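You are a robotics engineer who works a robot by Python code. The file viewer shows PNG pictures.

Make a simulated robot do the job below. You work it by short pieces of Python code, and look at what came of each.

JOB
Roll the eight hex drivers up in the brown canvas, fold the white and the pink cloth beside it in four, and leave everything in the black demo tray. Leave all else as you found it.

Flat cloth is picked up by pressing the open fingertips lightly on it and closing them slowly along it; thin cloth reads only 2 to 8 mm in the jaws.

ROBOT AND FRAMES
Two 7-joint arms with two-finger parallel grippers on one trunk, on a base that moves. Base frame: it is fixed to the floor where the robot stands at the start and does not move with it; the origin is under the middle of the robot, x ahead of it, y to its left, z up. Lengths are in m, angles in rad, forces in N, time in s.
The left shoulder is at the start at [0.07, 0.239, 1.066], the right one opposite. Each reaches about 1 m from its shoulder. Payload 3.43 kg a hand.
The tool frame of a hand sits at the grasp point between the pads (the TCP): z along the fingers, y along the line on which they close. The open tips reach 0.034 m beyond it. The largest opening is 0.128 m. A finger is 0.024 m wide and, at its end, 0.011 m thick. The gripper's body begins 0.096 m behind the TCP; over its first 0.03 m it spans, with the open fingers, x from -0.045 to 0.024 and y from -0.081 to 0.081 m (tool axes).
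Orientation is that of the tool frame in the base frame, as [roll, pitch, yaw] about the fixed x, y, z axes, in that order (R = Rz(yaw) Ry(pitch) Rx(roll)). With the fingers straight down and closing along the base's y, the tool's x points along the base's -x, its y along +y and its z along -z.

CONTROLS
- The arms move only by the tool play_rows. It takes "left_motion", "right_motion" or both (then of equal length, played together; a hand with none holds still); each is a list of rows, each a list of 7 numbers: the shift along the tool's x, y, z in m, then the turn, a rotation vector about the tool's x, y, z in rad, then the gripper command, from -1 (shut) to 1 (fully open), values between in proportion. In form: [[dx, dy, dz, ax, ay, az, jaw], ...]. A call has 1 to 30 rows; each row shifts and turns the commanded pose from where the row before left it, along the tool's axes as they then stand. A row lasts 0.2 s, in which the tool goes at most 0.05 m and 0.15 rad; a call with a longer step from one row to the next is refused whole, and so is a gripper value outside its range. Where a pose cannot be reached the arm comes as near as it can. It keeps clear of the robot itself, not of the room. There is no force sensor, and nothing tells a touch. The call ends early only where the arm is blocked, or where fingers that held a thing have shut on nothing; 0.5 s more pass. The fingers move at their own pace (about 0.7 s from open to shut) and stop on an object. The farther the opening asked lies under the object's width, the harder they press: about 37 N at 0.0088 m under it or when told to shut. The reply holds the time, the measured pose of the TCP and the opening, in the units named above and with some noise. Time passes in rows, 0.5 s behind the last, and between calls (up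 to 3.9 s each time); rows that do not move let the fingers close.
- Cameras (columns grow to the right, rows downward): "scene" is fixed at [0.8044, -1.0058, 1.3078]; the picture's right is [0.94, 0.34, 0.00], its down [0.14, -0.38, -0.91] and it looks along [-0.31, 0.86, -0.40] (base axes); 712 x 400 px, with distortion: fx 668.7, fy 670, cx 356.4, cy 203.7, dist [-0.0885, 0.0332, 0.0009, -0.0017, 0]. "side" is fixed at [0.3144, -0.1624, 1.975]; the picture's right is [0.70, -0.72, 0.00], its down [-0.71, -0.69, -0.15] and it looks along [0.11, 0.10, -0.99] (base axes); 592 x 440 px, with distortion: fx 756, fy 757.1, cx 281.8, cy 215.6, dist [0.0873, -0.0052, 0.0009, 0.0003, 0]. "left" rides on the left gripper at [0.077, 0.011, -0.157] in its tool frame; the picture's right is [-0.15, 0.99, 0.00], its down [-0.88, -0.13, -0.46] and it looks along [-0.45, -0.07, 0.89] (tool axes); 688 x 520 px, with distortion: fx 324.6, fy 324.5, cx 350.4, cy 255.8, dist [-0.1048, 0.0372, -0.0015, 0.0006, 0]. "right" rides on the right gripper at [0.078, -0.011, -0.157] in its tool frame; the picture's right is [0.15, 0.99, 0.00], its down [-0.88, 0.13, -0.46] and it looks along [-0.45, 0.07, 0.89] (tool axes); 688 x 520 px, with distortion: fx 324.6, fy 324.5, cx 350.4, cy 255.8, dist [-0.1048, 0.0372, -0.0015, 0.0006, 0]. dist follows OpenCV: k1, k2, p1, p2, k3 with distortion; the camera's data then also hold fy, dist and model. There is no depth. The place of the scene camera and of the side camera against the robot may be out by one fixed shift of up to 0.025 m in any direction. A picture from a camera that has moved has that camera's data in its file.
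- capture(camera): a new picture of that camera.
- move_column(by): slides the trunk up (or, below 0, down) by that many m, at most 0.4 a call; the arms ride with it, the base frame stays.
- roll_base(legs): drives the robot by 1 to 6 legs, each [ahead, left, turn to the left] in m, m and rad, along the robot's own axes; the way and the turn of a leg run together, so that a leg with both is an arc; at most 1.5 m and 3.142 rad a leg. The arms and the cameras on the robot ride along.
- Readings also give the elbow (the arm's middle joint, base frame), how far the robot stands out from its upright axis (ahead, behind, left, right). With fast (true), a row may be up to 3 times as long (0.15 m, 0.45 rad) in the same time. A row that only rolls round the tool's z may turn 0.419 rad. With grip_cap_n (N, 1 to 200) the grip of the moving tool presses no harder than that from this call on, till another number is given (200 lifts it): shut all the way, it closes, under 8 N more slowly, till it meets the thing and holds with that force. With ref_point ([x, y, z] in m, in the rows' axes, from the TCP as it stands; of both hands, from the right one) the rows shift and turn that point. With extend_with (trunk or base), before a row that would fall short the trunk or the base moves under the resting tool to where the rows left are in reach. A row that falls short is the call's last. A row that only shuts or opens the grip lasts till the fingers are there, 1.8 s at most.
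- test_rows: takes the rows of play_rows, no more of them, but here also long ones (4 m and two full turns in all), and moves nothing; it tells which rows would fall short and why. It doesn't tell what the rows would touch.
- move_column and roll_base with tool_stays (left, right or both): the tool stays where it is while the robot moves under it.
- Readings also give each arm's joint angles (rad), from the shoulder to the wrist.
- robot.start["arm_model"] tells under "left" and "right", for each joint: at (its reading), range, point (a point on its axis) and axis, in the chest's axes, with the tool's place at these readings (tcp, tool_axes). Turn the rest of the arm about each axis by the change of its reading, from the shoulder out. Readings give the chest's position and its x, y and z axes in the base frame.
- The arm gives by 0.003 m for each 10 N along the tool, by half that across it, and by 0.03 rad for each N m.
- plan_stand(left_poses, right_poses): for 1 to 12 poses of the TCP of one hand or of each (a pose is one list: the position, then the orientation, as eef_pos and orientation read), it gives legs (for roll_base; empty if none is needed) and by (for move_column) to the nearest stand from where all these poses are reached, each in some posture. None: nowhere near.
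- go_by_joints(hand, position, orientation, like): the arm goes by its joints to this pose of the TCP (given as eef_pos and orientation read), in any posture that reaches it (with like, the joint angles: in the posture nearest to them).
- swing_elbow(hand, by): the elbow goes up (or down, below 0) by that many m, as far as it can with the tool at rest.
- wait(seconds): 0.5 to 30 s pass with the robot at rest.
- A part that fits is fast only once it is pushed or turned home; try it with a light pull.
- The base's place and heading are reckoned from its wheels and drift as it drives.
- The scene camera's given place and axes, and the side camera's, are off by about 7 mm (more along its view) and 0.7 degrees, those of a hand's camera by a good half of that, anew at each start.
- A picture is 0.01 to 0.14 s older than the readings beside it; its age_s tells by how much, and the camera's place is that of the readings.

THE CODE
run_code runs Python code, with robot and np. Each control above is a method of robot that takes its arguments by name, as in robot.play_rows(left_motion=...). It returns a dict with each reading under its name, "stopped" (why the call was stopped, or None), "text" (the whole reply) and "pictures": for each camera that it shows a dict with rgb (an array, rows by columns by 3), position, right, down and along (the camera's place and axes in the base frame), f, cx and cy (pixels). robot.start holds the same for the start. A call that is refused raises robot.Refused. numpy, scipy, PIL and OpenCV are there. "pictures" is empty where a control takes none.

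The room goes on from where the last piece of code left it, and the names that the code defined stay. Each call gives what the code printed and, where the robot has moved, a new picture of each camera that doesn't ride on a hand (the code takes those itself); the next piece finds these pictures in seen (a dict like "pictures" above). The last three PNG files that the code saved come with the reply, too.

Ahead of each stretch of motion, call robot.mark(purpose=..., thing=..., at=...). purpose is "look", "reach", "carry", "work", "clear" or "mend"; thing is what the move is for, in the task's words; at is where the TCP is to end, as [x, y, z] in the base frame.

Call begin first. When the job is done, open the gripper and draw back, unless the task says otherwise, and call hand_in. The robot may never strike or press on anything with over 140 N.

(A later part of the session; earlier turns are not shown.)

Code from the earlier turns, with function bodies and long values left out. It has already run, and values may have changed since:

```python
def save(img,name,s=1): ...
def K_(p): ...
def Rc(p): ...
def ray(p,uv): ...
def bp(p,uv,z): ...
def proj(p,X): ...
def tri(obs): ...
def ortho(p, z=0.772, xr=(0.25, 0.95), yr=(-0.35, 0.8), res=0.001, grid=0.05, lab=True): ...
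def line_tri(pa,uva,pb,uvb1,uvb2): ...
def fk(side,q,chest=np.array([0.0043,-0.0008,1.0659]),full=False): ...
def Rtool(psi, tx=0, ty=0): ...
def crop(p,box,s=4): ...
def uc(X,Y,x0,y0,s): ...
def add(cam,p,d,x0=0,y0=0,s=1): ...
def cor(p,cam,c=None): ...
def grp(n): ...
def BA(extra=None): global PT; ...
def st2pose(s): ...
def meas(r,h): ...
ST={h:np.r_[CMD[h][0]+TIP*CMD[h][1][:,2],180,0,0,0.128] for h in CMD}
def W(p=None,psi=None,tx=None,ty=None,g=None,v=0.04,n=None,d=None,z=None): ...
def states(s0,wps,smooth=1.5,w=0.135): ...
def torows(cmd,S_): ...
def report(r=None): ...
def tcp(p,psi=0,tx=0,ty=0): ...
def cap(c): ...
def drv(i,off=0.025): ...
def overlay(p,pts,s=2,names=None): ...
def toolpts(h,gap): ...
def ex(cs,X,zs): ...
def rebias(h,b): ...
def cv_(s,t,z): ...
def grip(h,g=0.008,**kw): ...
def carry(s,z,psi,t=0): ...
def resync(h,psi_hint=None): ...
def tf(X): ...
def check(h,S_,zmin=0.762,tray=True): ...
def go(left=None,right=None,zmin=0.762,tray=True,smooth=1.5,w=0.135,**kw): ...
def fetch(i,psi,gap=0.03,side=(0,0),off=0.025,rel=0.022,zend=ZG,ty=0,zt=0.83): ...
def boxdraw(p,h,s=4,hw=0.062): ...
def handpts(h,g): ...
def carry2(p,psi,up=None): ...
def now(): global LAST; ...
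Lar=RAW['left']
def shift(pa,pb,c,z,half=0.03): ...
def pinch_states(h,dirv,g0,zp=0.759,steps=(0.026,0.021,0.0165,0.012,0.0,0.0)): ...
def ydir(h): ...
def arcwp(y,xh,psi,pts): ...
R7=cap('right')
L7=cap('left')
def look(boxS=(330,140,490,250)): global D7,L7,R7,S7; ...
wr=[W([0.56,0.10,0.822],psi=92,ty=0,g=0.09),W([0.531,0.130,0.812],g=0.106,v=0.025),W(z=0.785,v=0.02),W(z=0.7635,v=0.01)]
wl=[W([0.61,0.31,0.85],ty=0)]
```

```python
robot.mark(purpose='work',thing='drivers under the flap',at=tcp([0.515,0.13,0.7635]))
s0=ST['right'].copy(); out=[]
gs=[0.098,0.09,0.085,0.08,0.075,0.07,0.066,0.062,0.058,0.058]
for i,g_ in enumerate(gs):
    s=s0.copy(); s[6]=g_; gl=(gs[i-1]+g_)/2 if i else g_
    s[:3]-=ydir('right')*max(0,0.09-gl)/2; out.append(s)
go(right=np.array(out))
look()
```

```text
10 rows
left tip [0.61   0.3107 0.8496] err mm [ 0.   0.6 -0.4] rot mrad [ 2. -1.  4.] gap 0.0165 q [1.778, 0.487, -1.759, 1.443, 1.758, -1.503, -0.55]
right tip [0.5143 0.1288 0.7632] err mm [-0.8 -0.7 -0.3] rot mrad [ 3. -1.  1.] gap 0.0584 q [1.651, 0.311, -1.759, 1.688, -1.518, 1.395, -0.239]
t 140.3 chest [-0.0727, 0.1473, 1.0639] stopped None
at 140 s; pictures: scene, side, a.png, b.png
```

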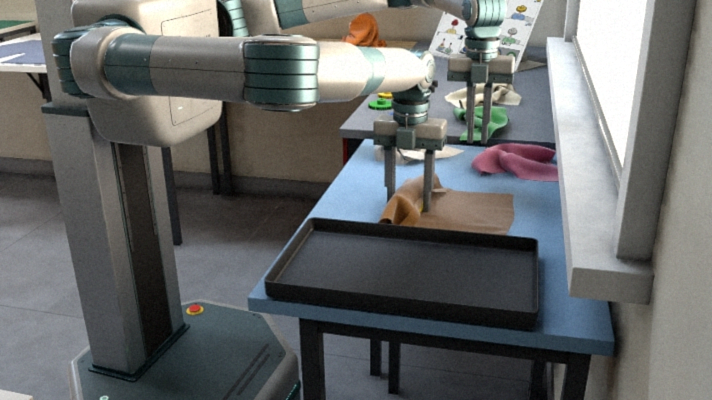

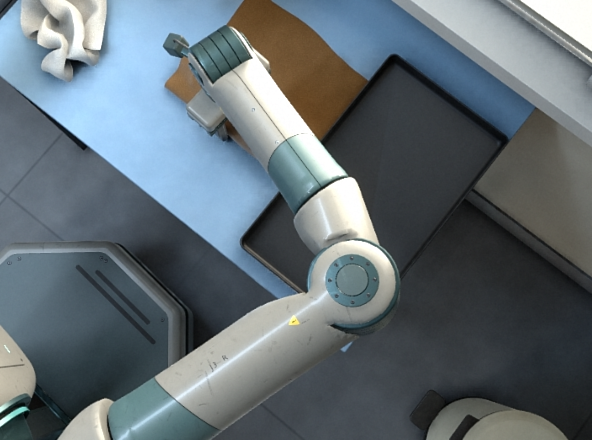

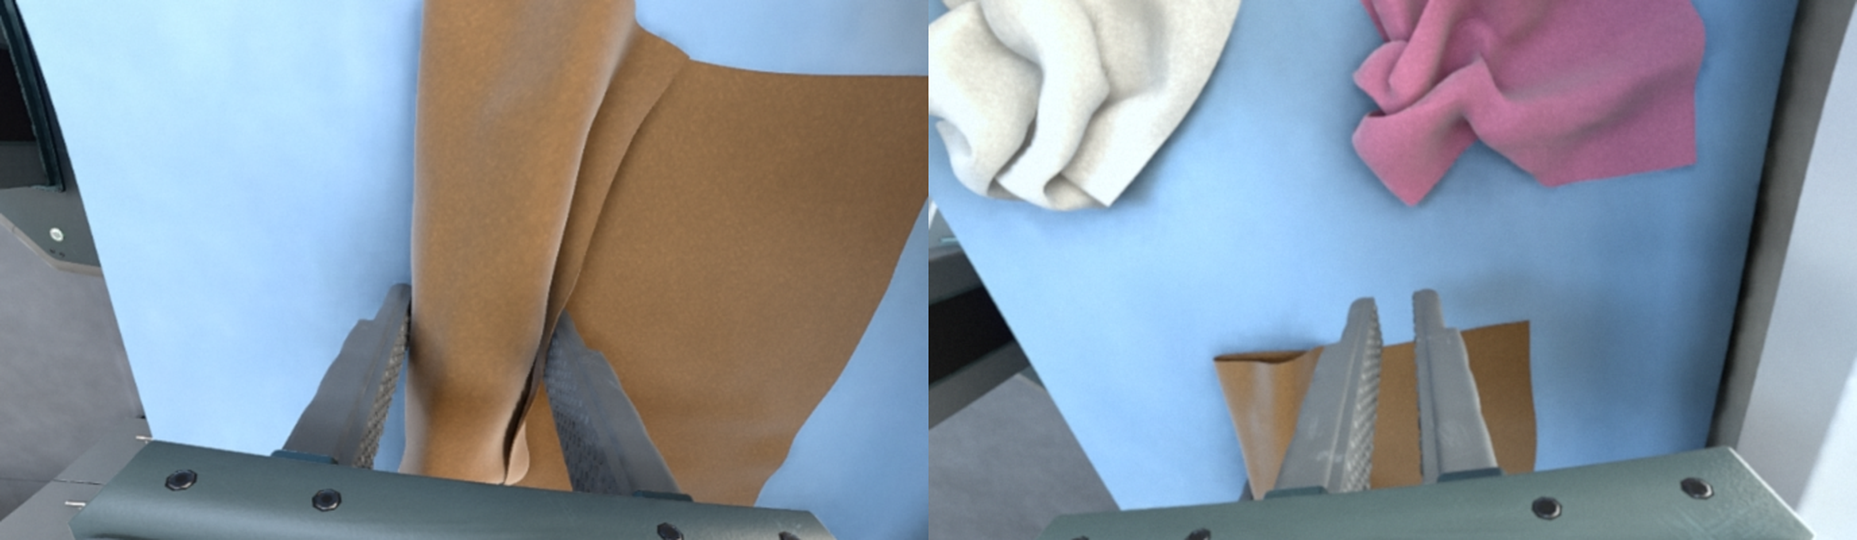

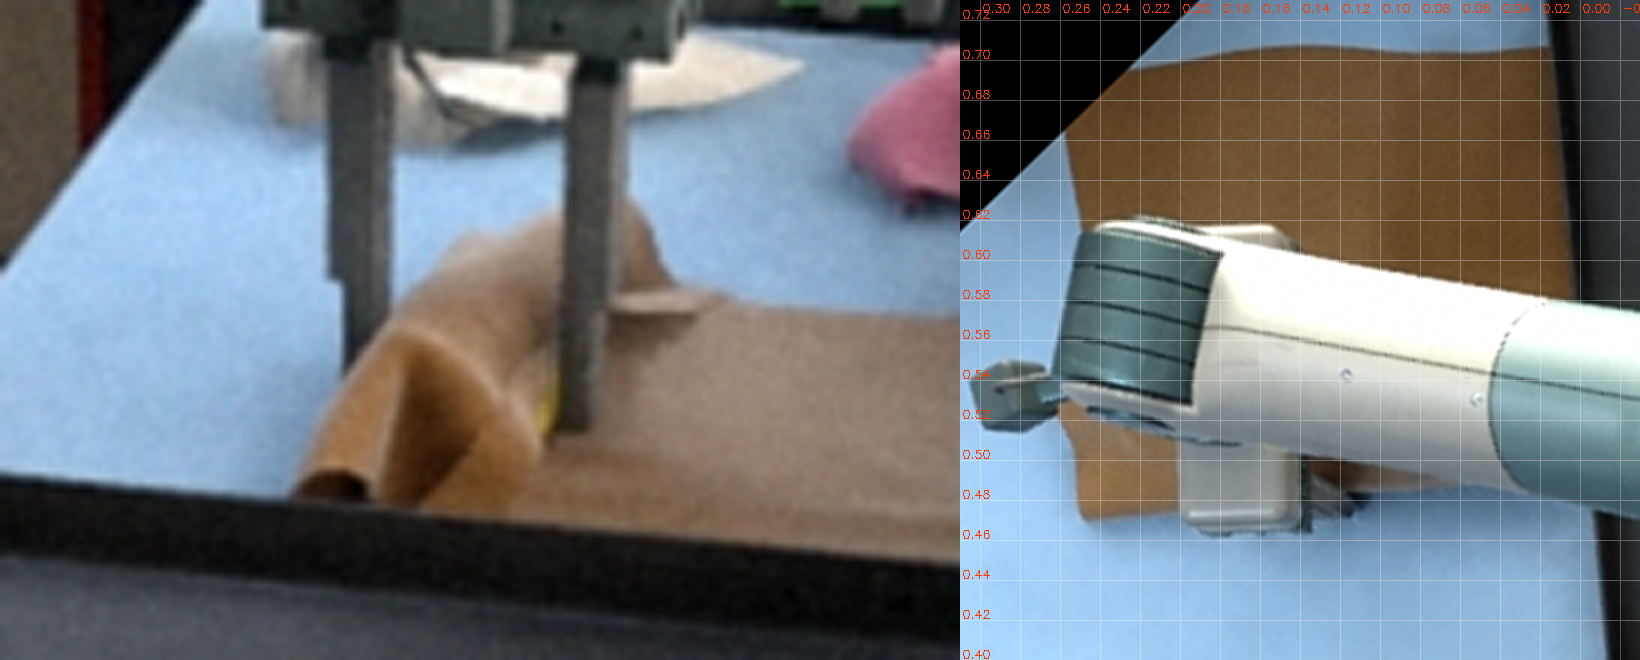

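```python
robot.mark(purpose='clear',thing='drivers under the flap',at=tcp([0.515,0.13,0.83]))
go(right=[W(g=0.070,n=3),W(z=0.828,v=0.015)],smooth=1)
robot.mark(purpose='reach',thing='far edge of the canvas',at=tcp([0.684,0.055,0.76]))
wr=[W([0.60,0.09,0.835],g=0.05),W([0.680,0.056,0.80],g=0.03,psi=91),W(z=0.78,v=0.02)]
wl=[W(n=1.5),W([0.672,0.225,0.81],g=0.03,psi=97,v=0.03),W(z=0.78,v=0.02)]
go(left=wl,right=wr,test=True);go(left=wl,right=wr)
look()
```

```text
9 rows
left tip [0.61   0.3106 0.8495] err mm [ 0.   0.5 -0.5] rot mrad [ 2. -1.  4.] gap 0.0165 q [1.777, 0.487, -1.761, 1.443, 1.756, -1.501, -0.55]
right tip [0.5144 0.1287 0.8281] err mm [-0.5 -0.8  0.1] rot mrad [4. 2. 1.] gap 0.0706 q [1.742, 0.314, -1.712, 1.682, -1.421, 1.461, -0.255]
t 142.7 chest [-0.0728, 0.1472, 1.0647] stopped None
9 rows: every row is in reach
9 rows
left tip [0.6725 0.2253 0.7794] err mm [ 0.5  0.3 -0.6] rot mrad [ 0. -0. -2.] gap 0.0281 q [1.646, 0.216, -1.77, 1.061, 1.721, -1.443, -0.627]
right tip [0.68   0.0545 0.7799] err mm [-0.1 -1.6 -0.1] rot mrad [ 3. -2. -0.] gap 0.0317 q [1.623, 0.244, -1.723, 1.049, -1.459, 1.468, -0.791]
t 144.9 chest [-0.0721, 0.1467, 1.065] stopped None
at 145 s; pictures: scene, side, a.png, b.png
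```

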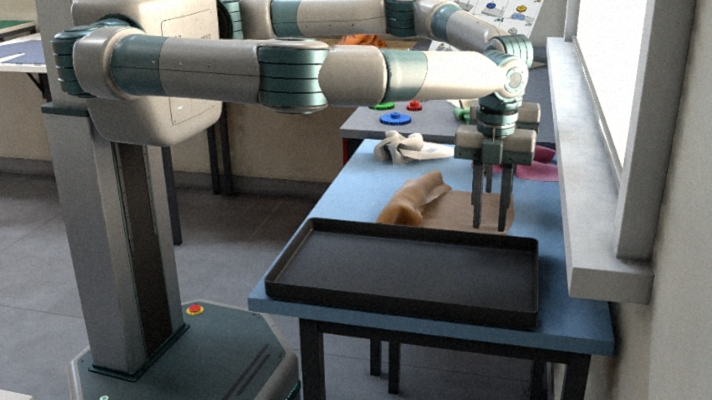

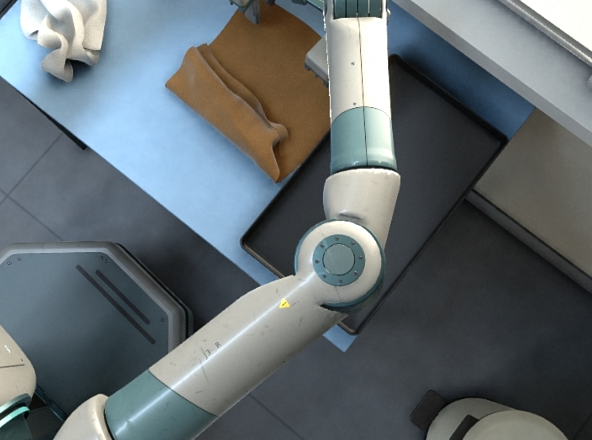

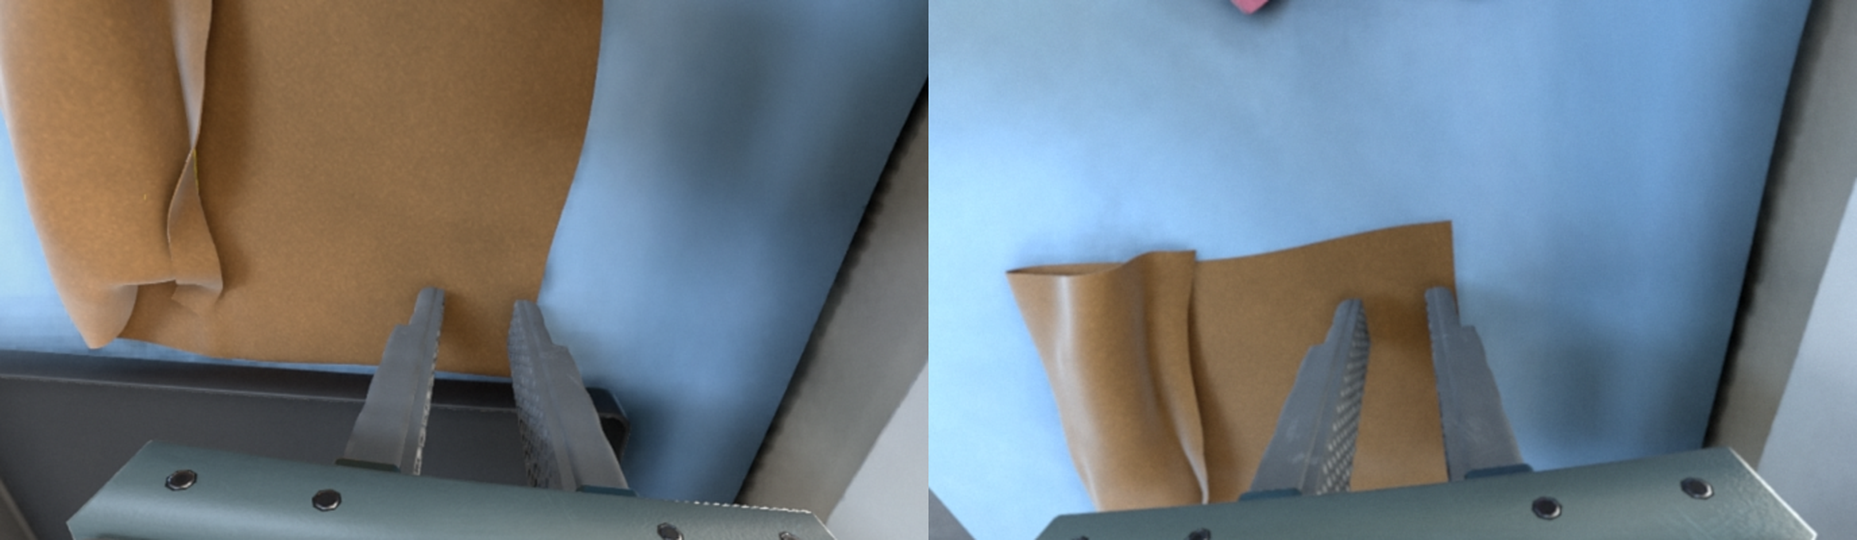

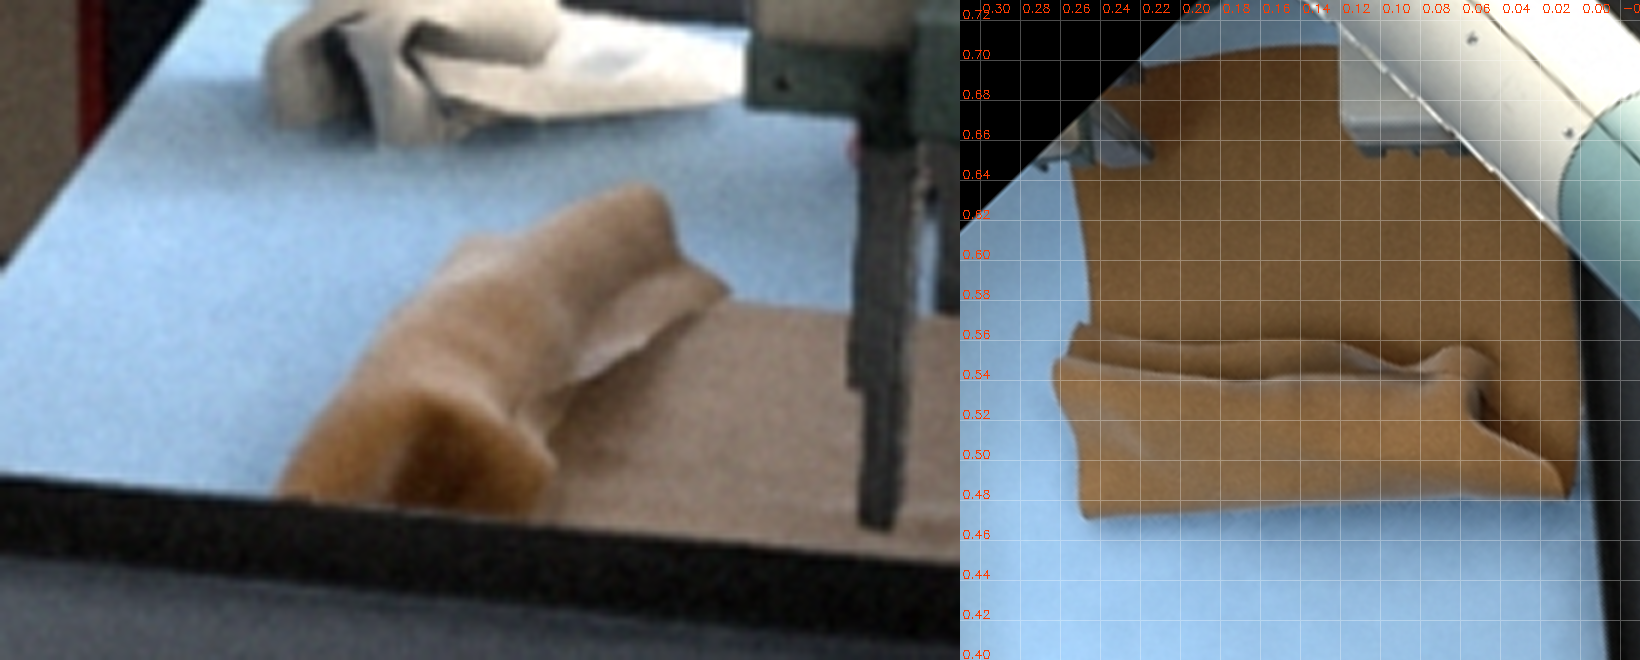

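```python
save(np.hstack([ortho(L7,z=0.761,xr=(0.46,0.74),yr=(0.12,0.30),res=0.0004,grid=0.01,lab=False),ortho(R7,z=0.761,xr=(0.46,0.74),yr=(-0.01,0.17),res=0.0004,grid=0.01,lab=False)]),'a.png')
def mask_brown(im):
    im=im.astype(int); return (im[...,0]-im[...,2]>25)
for p,y in((L7,0.24),(L7,0.25),(R7,0.075),(R7,0.085),(R7,0.02)):
    xs=np.arange(0.66,0.74,0.0005); uv=proj(p,np.c_[xs,np.full_like(xs,y),np.full_like(xs,0.761)]).round().astype(int)
    m=mask_brown(p['rgb'])[uv[:,1],uv[:,0]]; print(y,xs[m].max() if m.any() else None)
```

```text
0.24 0.6984999999999958
0.25 0.6974999999999959
0.075 0.7079999999999947
0.085 0.7079999999999947
0.02 0.7029999999999953
at 145 s; pictures: a.png
```

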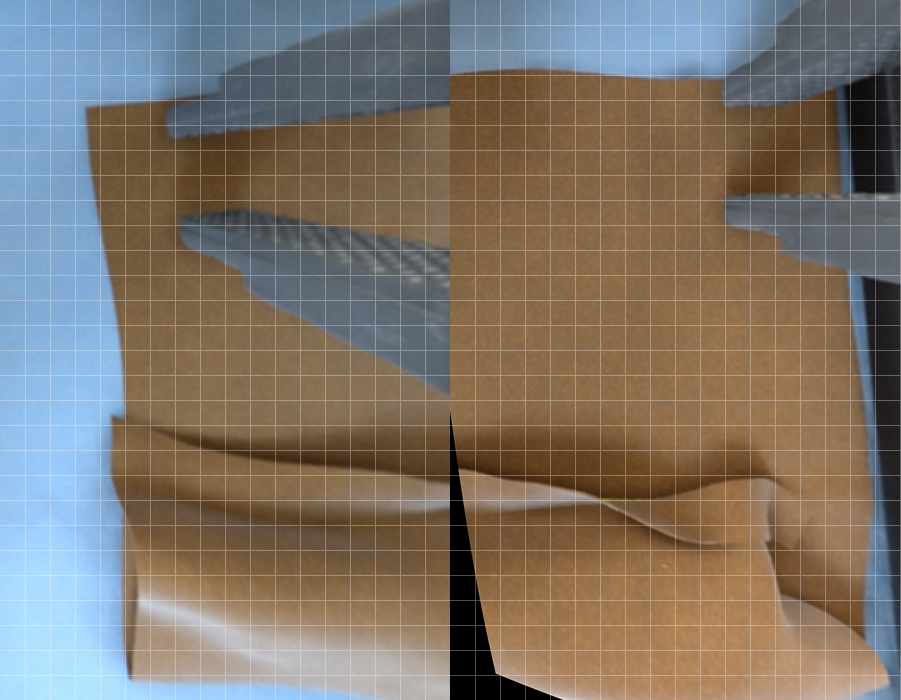

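```python
go(left=[W([0.681,0.225,0.77],v=0.012),W(z=0.7588,v=0.007)],right=[W([0.688,0.057,0.77],v=0.012),W(z=0.7588,v=0.007)],zmin=0.757)
def pinch_states(h,dirv,g0,zp=0.759,steps=(0.0255,0.021,0.0165,0.012,0.0,0.0,0.0)):
    s0=ST[h].copy(); out=[]; prev=g0
    for g_ in steps:
        s=s0.copy(); s[:3]+=np.array(dirv)*(g0-max(prev,0.003))/2; s[2]=zp; s[6]=g_; out.append(s); prev=g_
    return np.array(out)
robot.mark(purpose='work',thing='long end of the canvas',at=tcp([0.465,0.045,0.775]))
go(left=pinch_states('left',-ydir('left'),0.03),right=pinch_states('right',-ydir('right'),0.03),zmin=0.757)
look()
```

```text
5 rows
left tip [0.6818 0.2257 0.7611] err mm [0.7 0.8 2.3] rot mrad [-2. -4. -2.] gap 0.0281 q [1.611, 0.195, -1.768, 0.998, 1.703, -1.426, -0.663]
right tip [0.688  0.056  0.7612] err mm [-0.1 -1.1  2.4] rot mrad [ 3. -2. -0.] gap 0.0287 q [1.593, 0.22, -1.728, 0.986, -1.47, 1.449, -0.826]
t 146.5 chest [-0.0733, 0.1467, 1.0651] stopped None
7 rows
left tip [0.6691 0.2242 0.7611] err mm [1.3 0.8 2.1] rot mrad [-1. -6. -2.] gap 0.0017 q [1.616, 0.222, -1.768, 1.079, 1.693, -1.421, -0.611]
right tip [0.675  0.0556 0.7613] err mm [ 0.3 -1.3  2.3] rot mrad [ 2. -6.  2.] gap 0.0017 q [1.599, 0.253, -1.73, 1.073, -1.478, 1.442, -0.771]
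t 149.0 chest [-0.073, 0.1466, 1.0651] stopped None
at 149 s; pictures: scene, side, a.png, b.png
```

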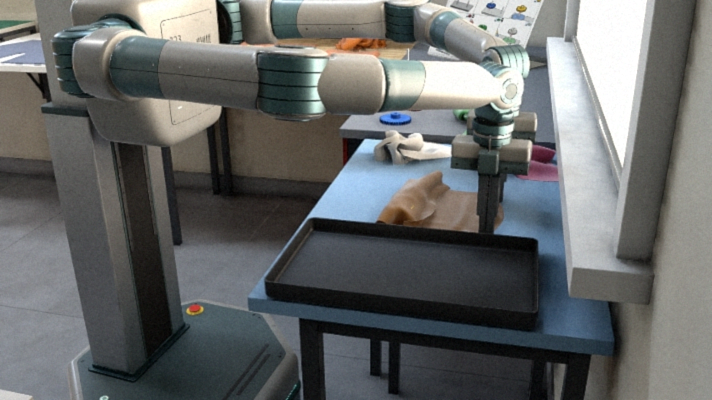

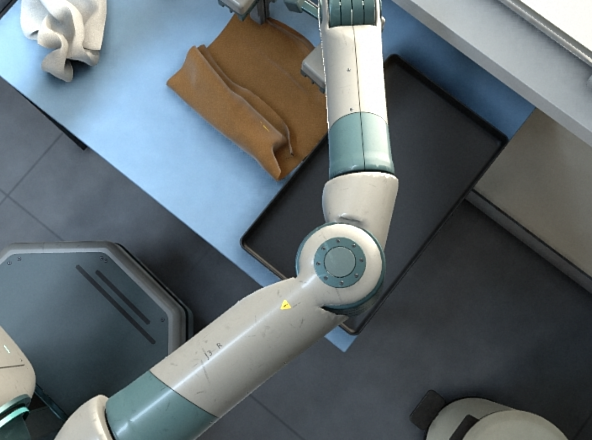

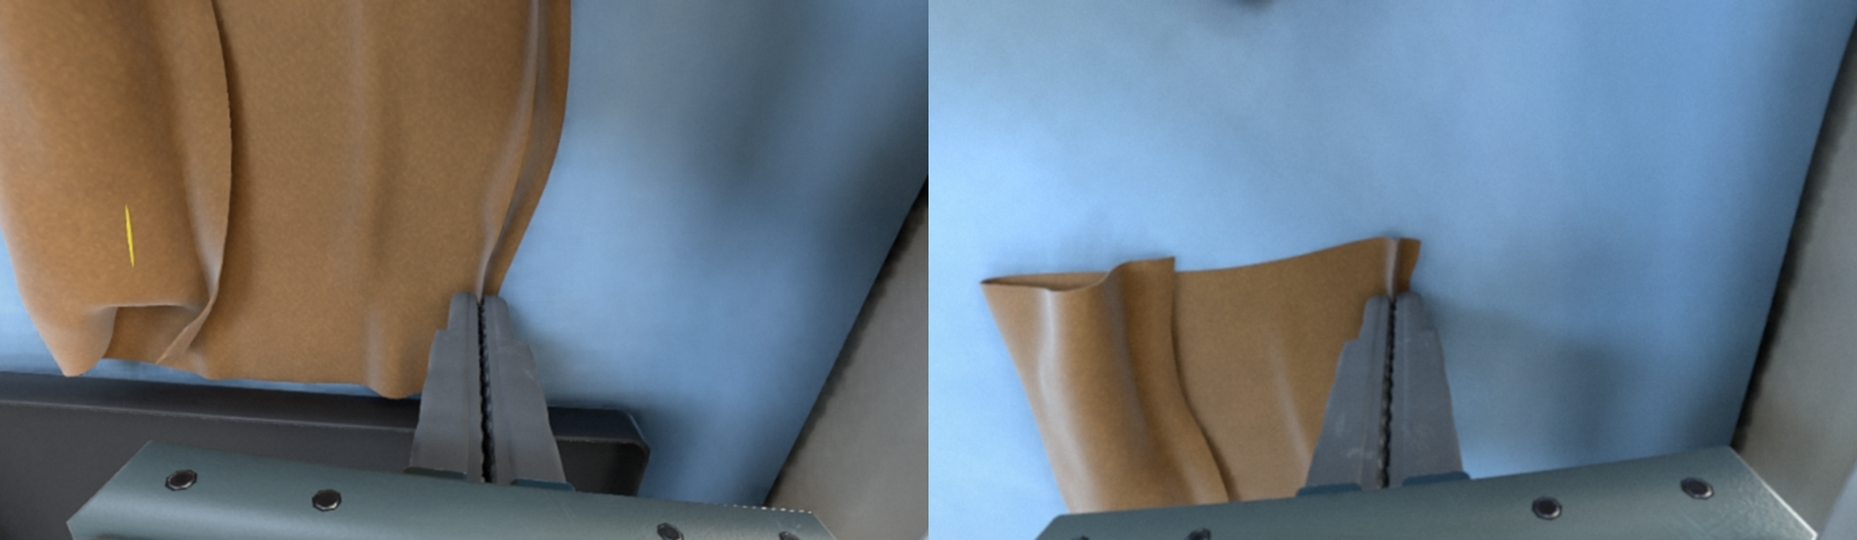

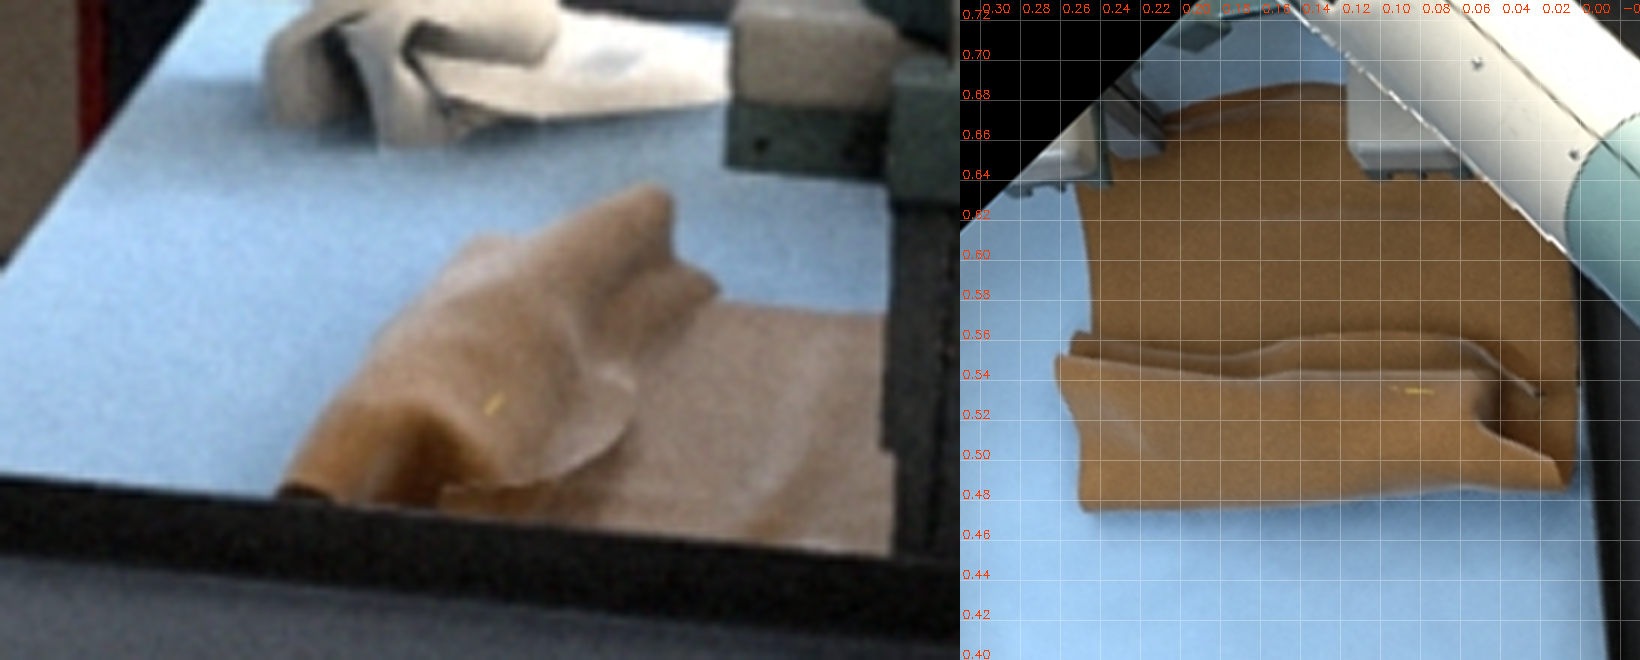

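```python
def arc2(xh,y0,y1,Lr,psi1):
    wp=[]
    for k,(a,rr,ty) in enumerate([(15,1,0),(35,.98,-2),(55,.97,-5),(75,.97,-8),(95,.97,-12),(115,.96,-16),(132,.93,-20)]):
        f=a/132; wp.append(W([xh+Lr*rr*np.cos(np.radians(a)),y0+(y1-y0)*f,0.762+Lr*rr*np.sin(np.radians(a))],ty=ty,psi=psi1,v=0.032))
    return wp
wl=arc2(0.543,0.2235,0.215,0.126,95);wr=arc2(0.548,0.056,0.047,0.128,92)
go(left=wl,right=wr,zmin=0.757,test=True);go(left=wl,right=wr,zmin=0.757)
look()
```

```text
11 rows: every row is in reach
11 rows
left tip [0.4649 0.2154 0.8484] err mm [ 0.2  0.5 -0.7] rot mrad [-1. -1. -2.] gap 0.0017 q [1.876, 0.452, -1.805, 2.194, 1.384, -1.388, 0.276]
right tip [0.4677 0.0457 0.8506] err mm [-0.6 -1.4  0.2] rot mrad [ 3.  0. -4.] gap 0.0017 q [1.838, 0.553, -1.758, 2.229, -1.772, 1.433, 0.098]
t 151.6 chest [-0.0736, 0.1466, 1.064] stopped None
at 153 s; pictures: scene, side, a.png, b.png
```

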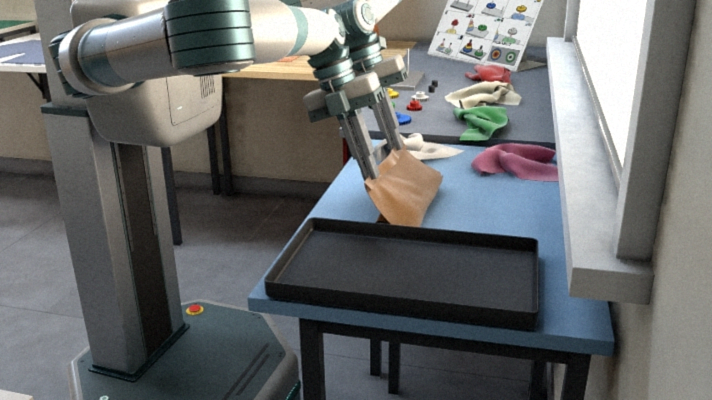

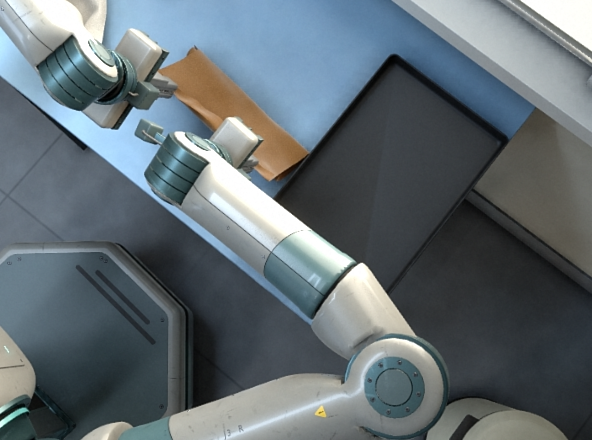

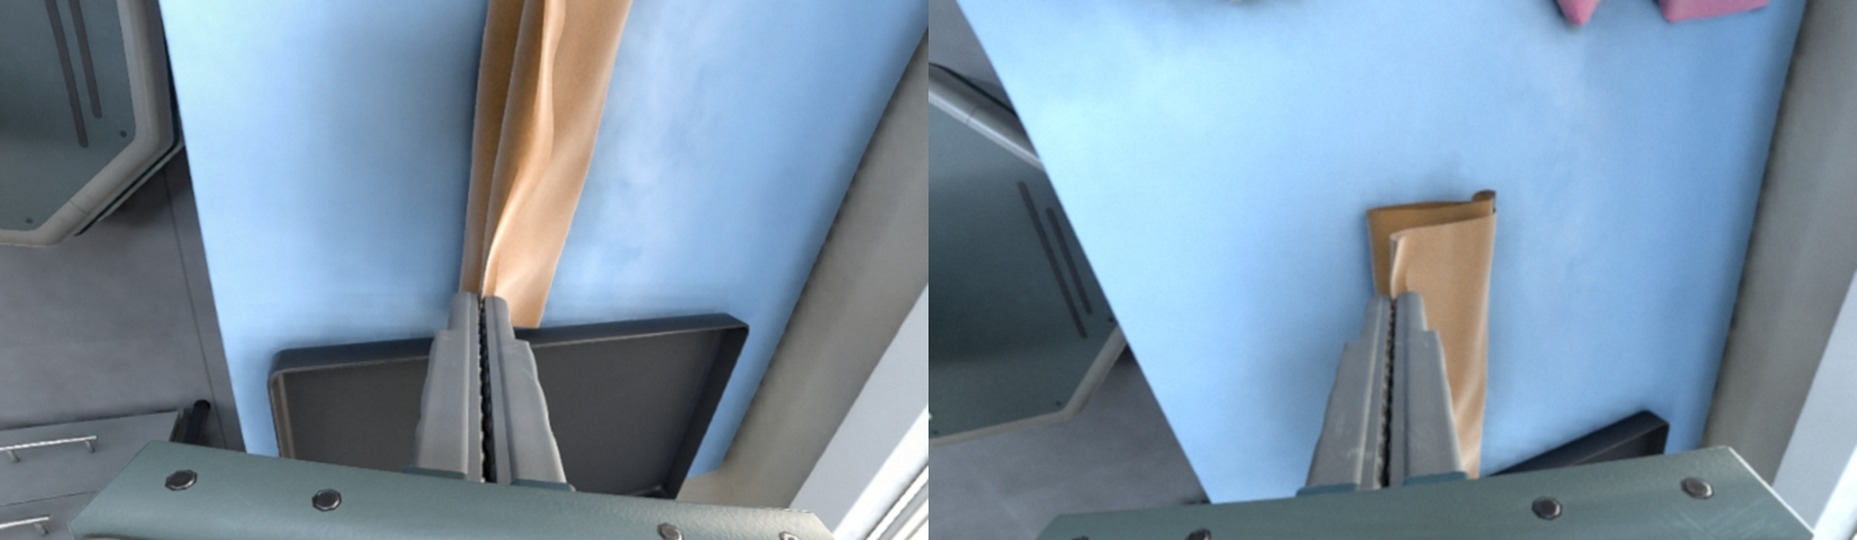

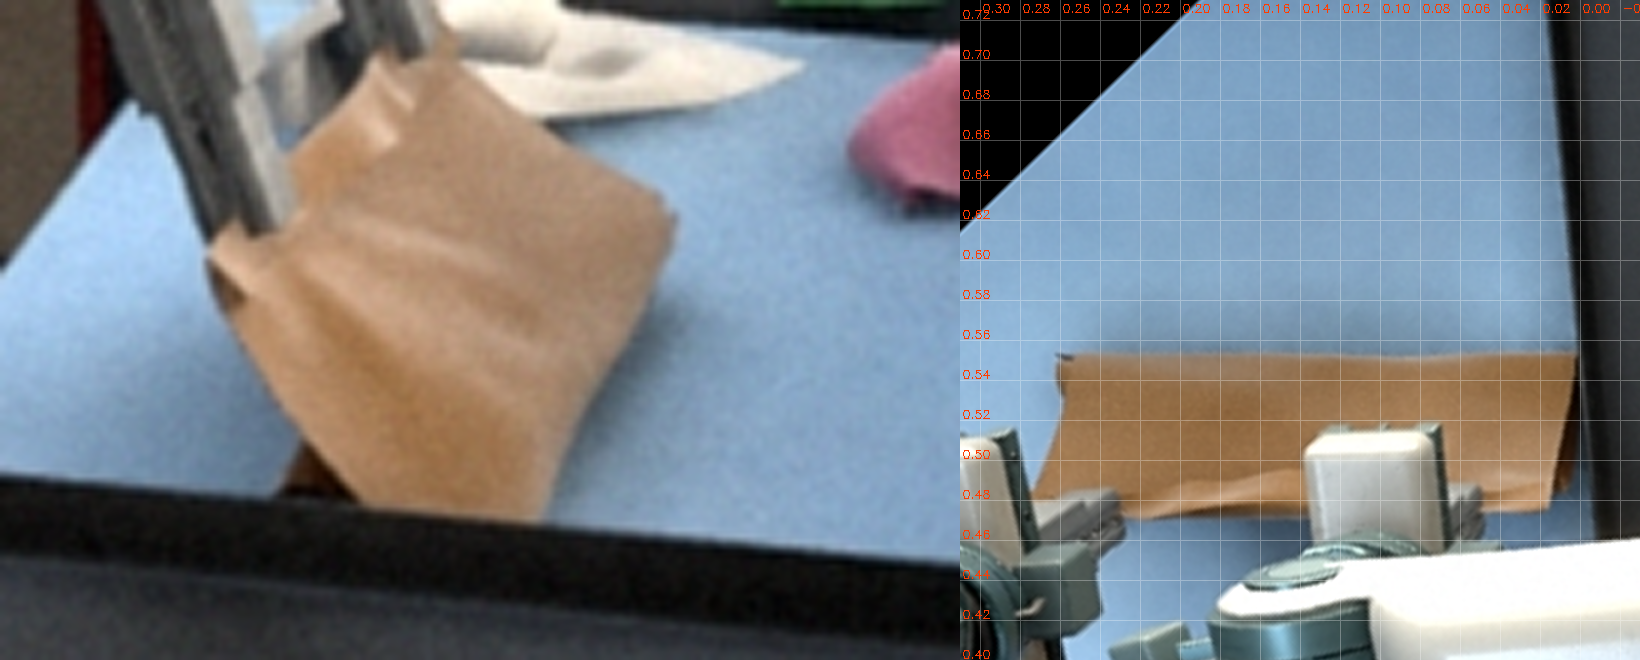

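```python
wl=[W([0.452,0.214,0.825],ty=-19,v=0.022),W([0.448,0.214,0.80],ty=-17,v=0.02),W([0.452,0.214,0.782],ty=-15,v=0.015),W([0.457,0.214,0.773],ty=-14,v=0.012)]
wr=[W([0.455,0.046,0.826],ty=-19,v=0.022),W([0.452,0.046,0.80],ty=-17,v=0.02),W([0.456,0.046,0.782],ty=-15,v=0.015),W([0.461,0.046,0.773],ty=-14,v=0.012)]
go(left=wl,right=wr,test=True);go(left=wl,right=wr)
look()
```

```text
7 rows: every row is in reach
7 rows
left tip [0.4574 0.2148 0.7725] err mm [ 0.2  0.7 -0.5] rot mrad [ 2. -4. -0.] gap 0.0017 q [1.744, 0.436, -1.862, 2.14, 1.33, -1.34, 0.253]
right tip [0.4599 0.0448 0.7733] err mm [-1.2 -1.2  0.3] rot mrad [ 2. -3. -5.] gap 0.0017 q [1.714, 0.541, -1.827, 2.176, -1.831, 1.372, 0.077]
t 159.9 chest [-0.0735, 0.1466, 1.0644] stopped None
at 160 s; pictures: scene, side, a.png, b.png
```

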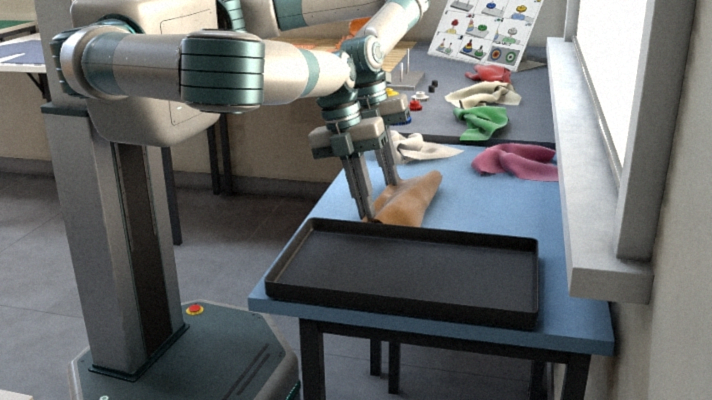

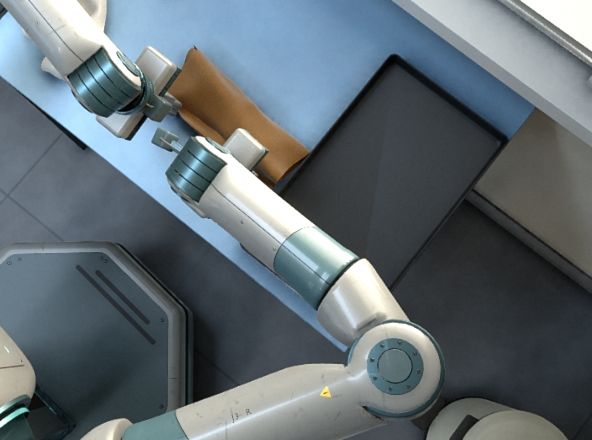

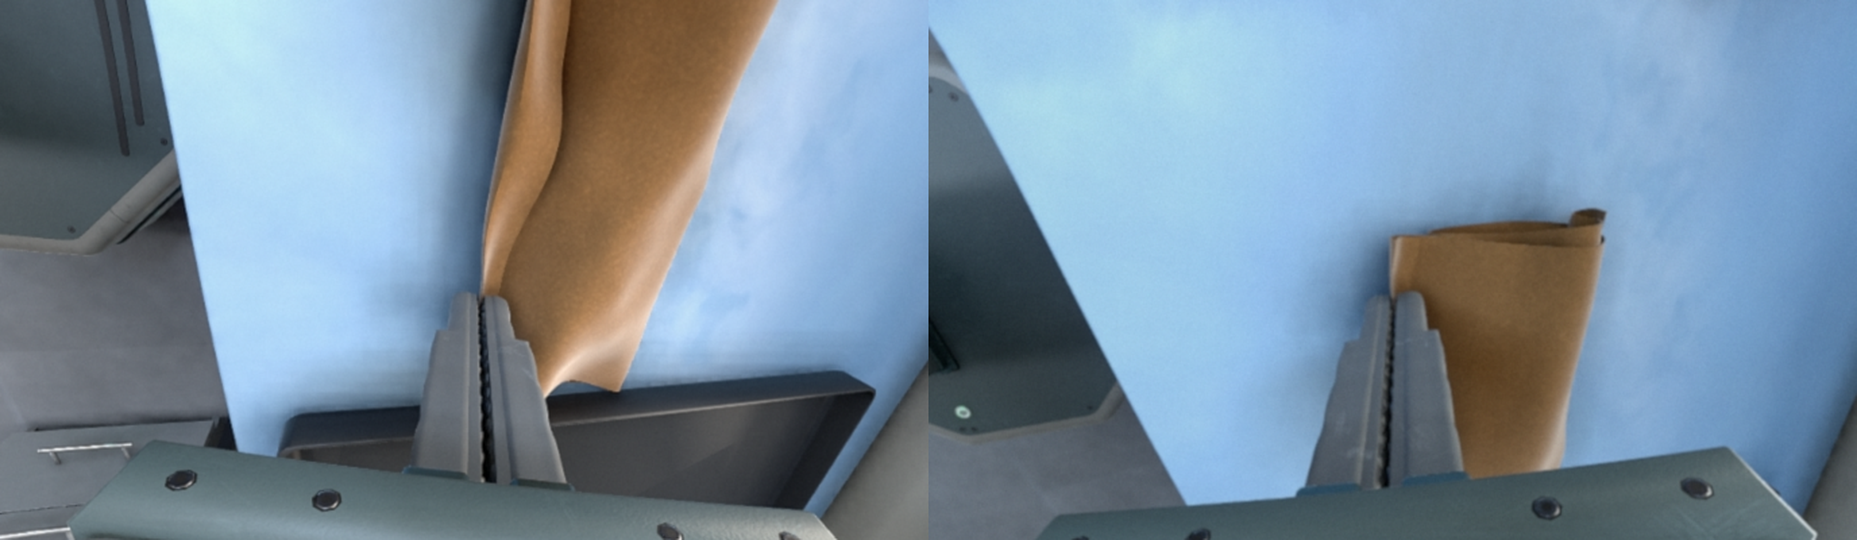

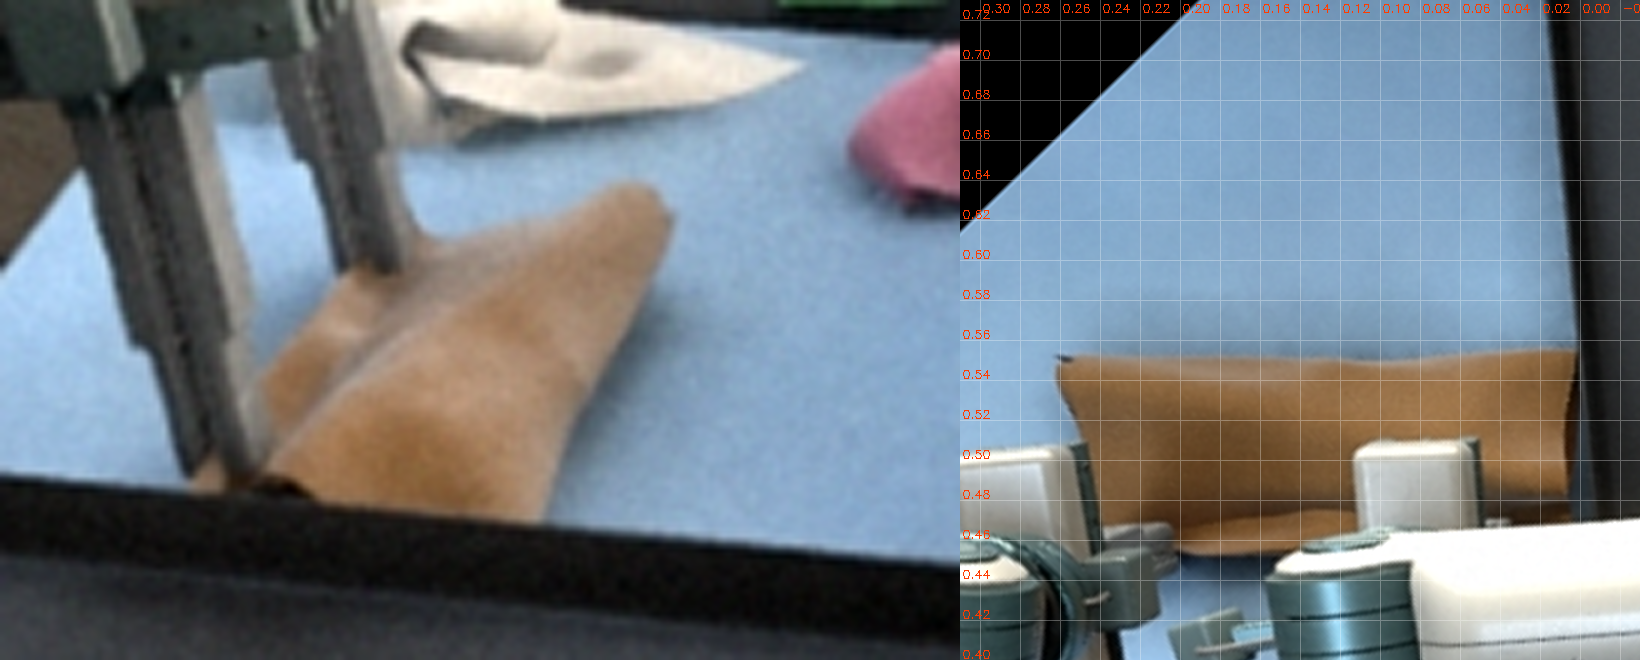

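```python
robot.mark(purpose='clear',thing='end of the canvas',at=tcp([0.425,0.046,0.80]))
go(left=[W([0.456,0.214,0.7645],ty=0,v=0.01)],right=[W([0.459,0.046,0.7645],ty=0,v=0.01)],quiet=True)
go(left=[W(g=0.014,n=2)],right=[W(g=0.014,n=2)],smooth=0,quiet=True)
go(left=[W([0.424,0.212,0.7635],v=0.012),W([0.415,0.22,0.79],v=0.025),W([0.43,0.31,0.86])],right=[W([0.427,0.045,0.7635],v=0.012),W([0.42,0.05,0.79],v=0.025),W([0.45,0.09,0.84],g=0.07)])
look()
```

```text
9 rows
left tip [0.4297 0.3103 0.8599] err mm [-0.3  0.4 -0.1] rot mrad [-2.  0. -2.] gap 0.0145 q [1.871, 0.682, -1.761, 2.098, 1.77, -1.456, -0.108]
right tip [0.4496 0.0892 0.8403] err mm [-0.5 -0.8  0.3] rot mrad [ 0. -4.  0.] gap 0.07 q [1.798, 0.435, -1.726, 1.953, -1.408, 1.44, -0.112]
t 164.9 chest [-0.0735, 0.1472, 1.0648] stopped None
at 165 s; pictures: scene, side, a.png, b.png
```

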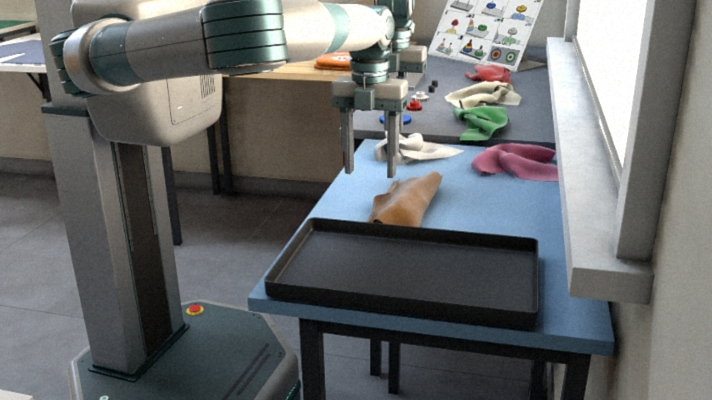

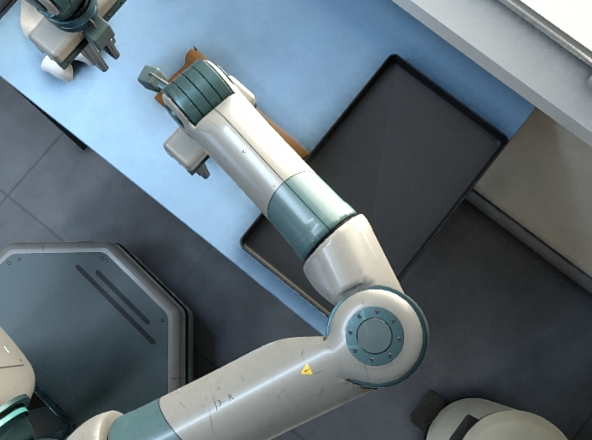

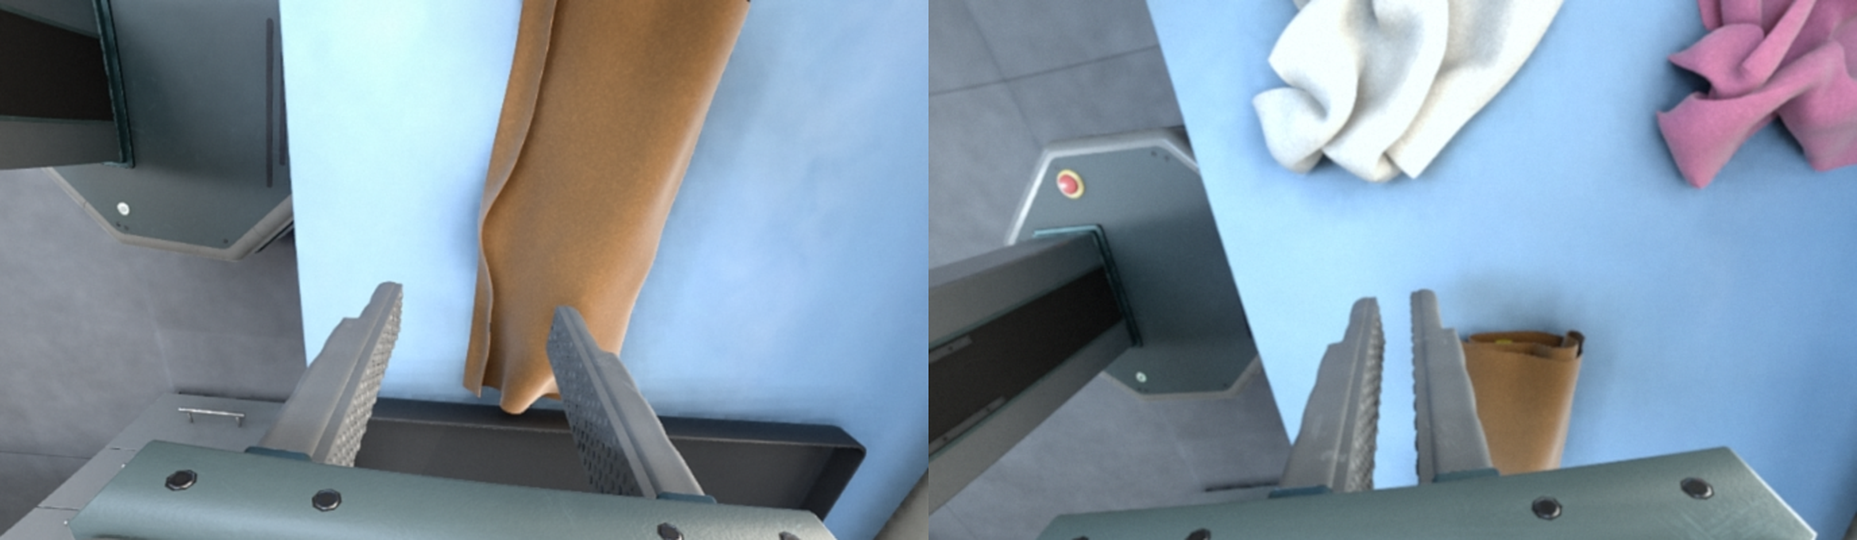

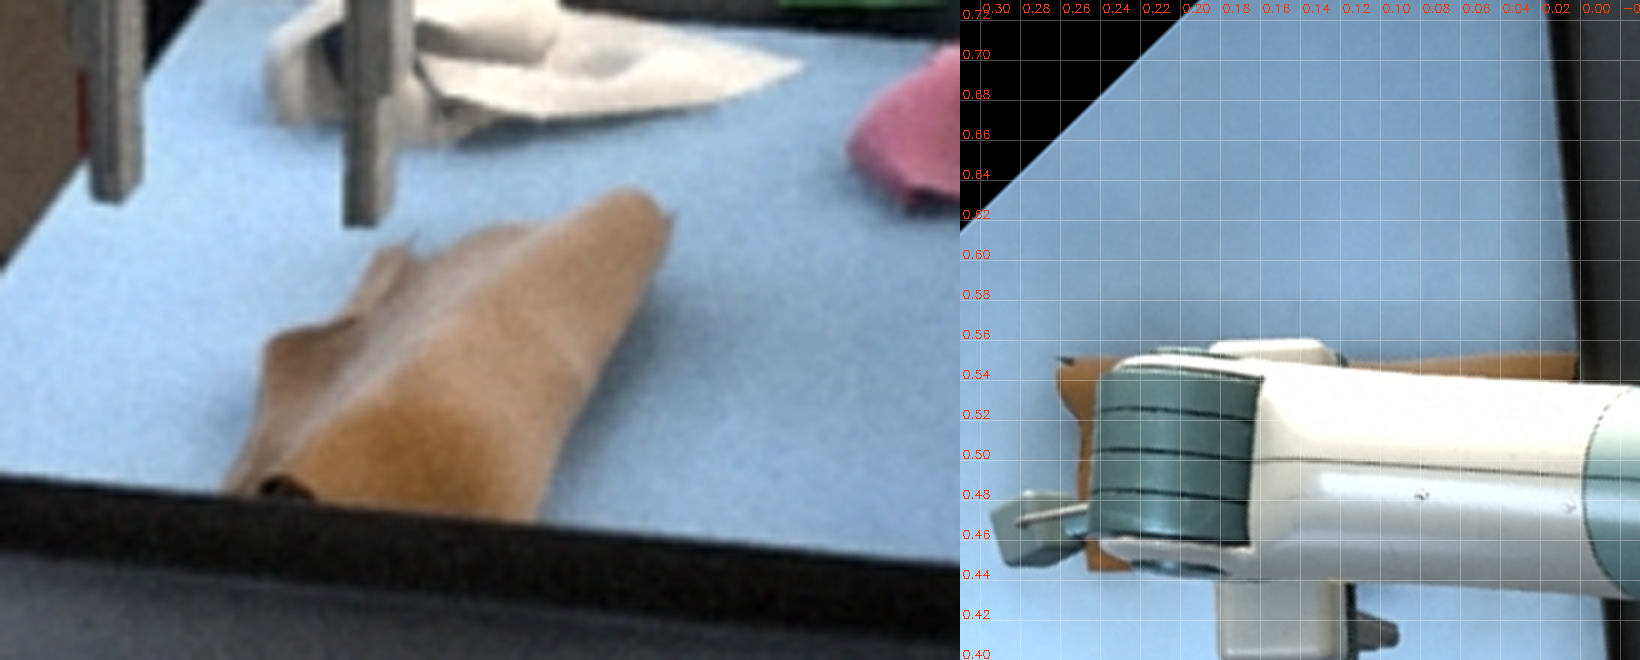

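```python
La=cor(Lar,'left')
save(ortho(La,z=0.765,xr=(0.28,0.84),yr=(0.30,0.60),res=0.0005,grid=0.05),'a.png')
save(ortho(R7,z=0.772,xr=(0.42,0.58),yr=(-0.02,0.28),res=0.0003,grid=0.02),'b.png')
save(crop(L7,(370,220,510,330),8),'c.png')
```

```text
at 165 s; pictures: a.png, b.png, c.png
```

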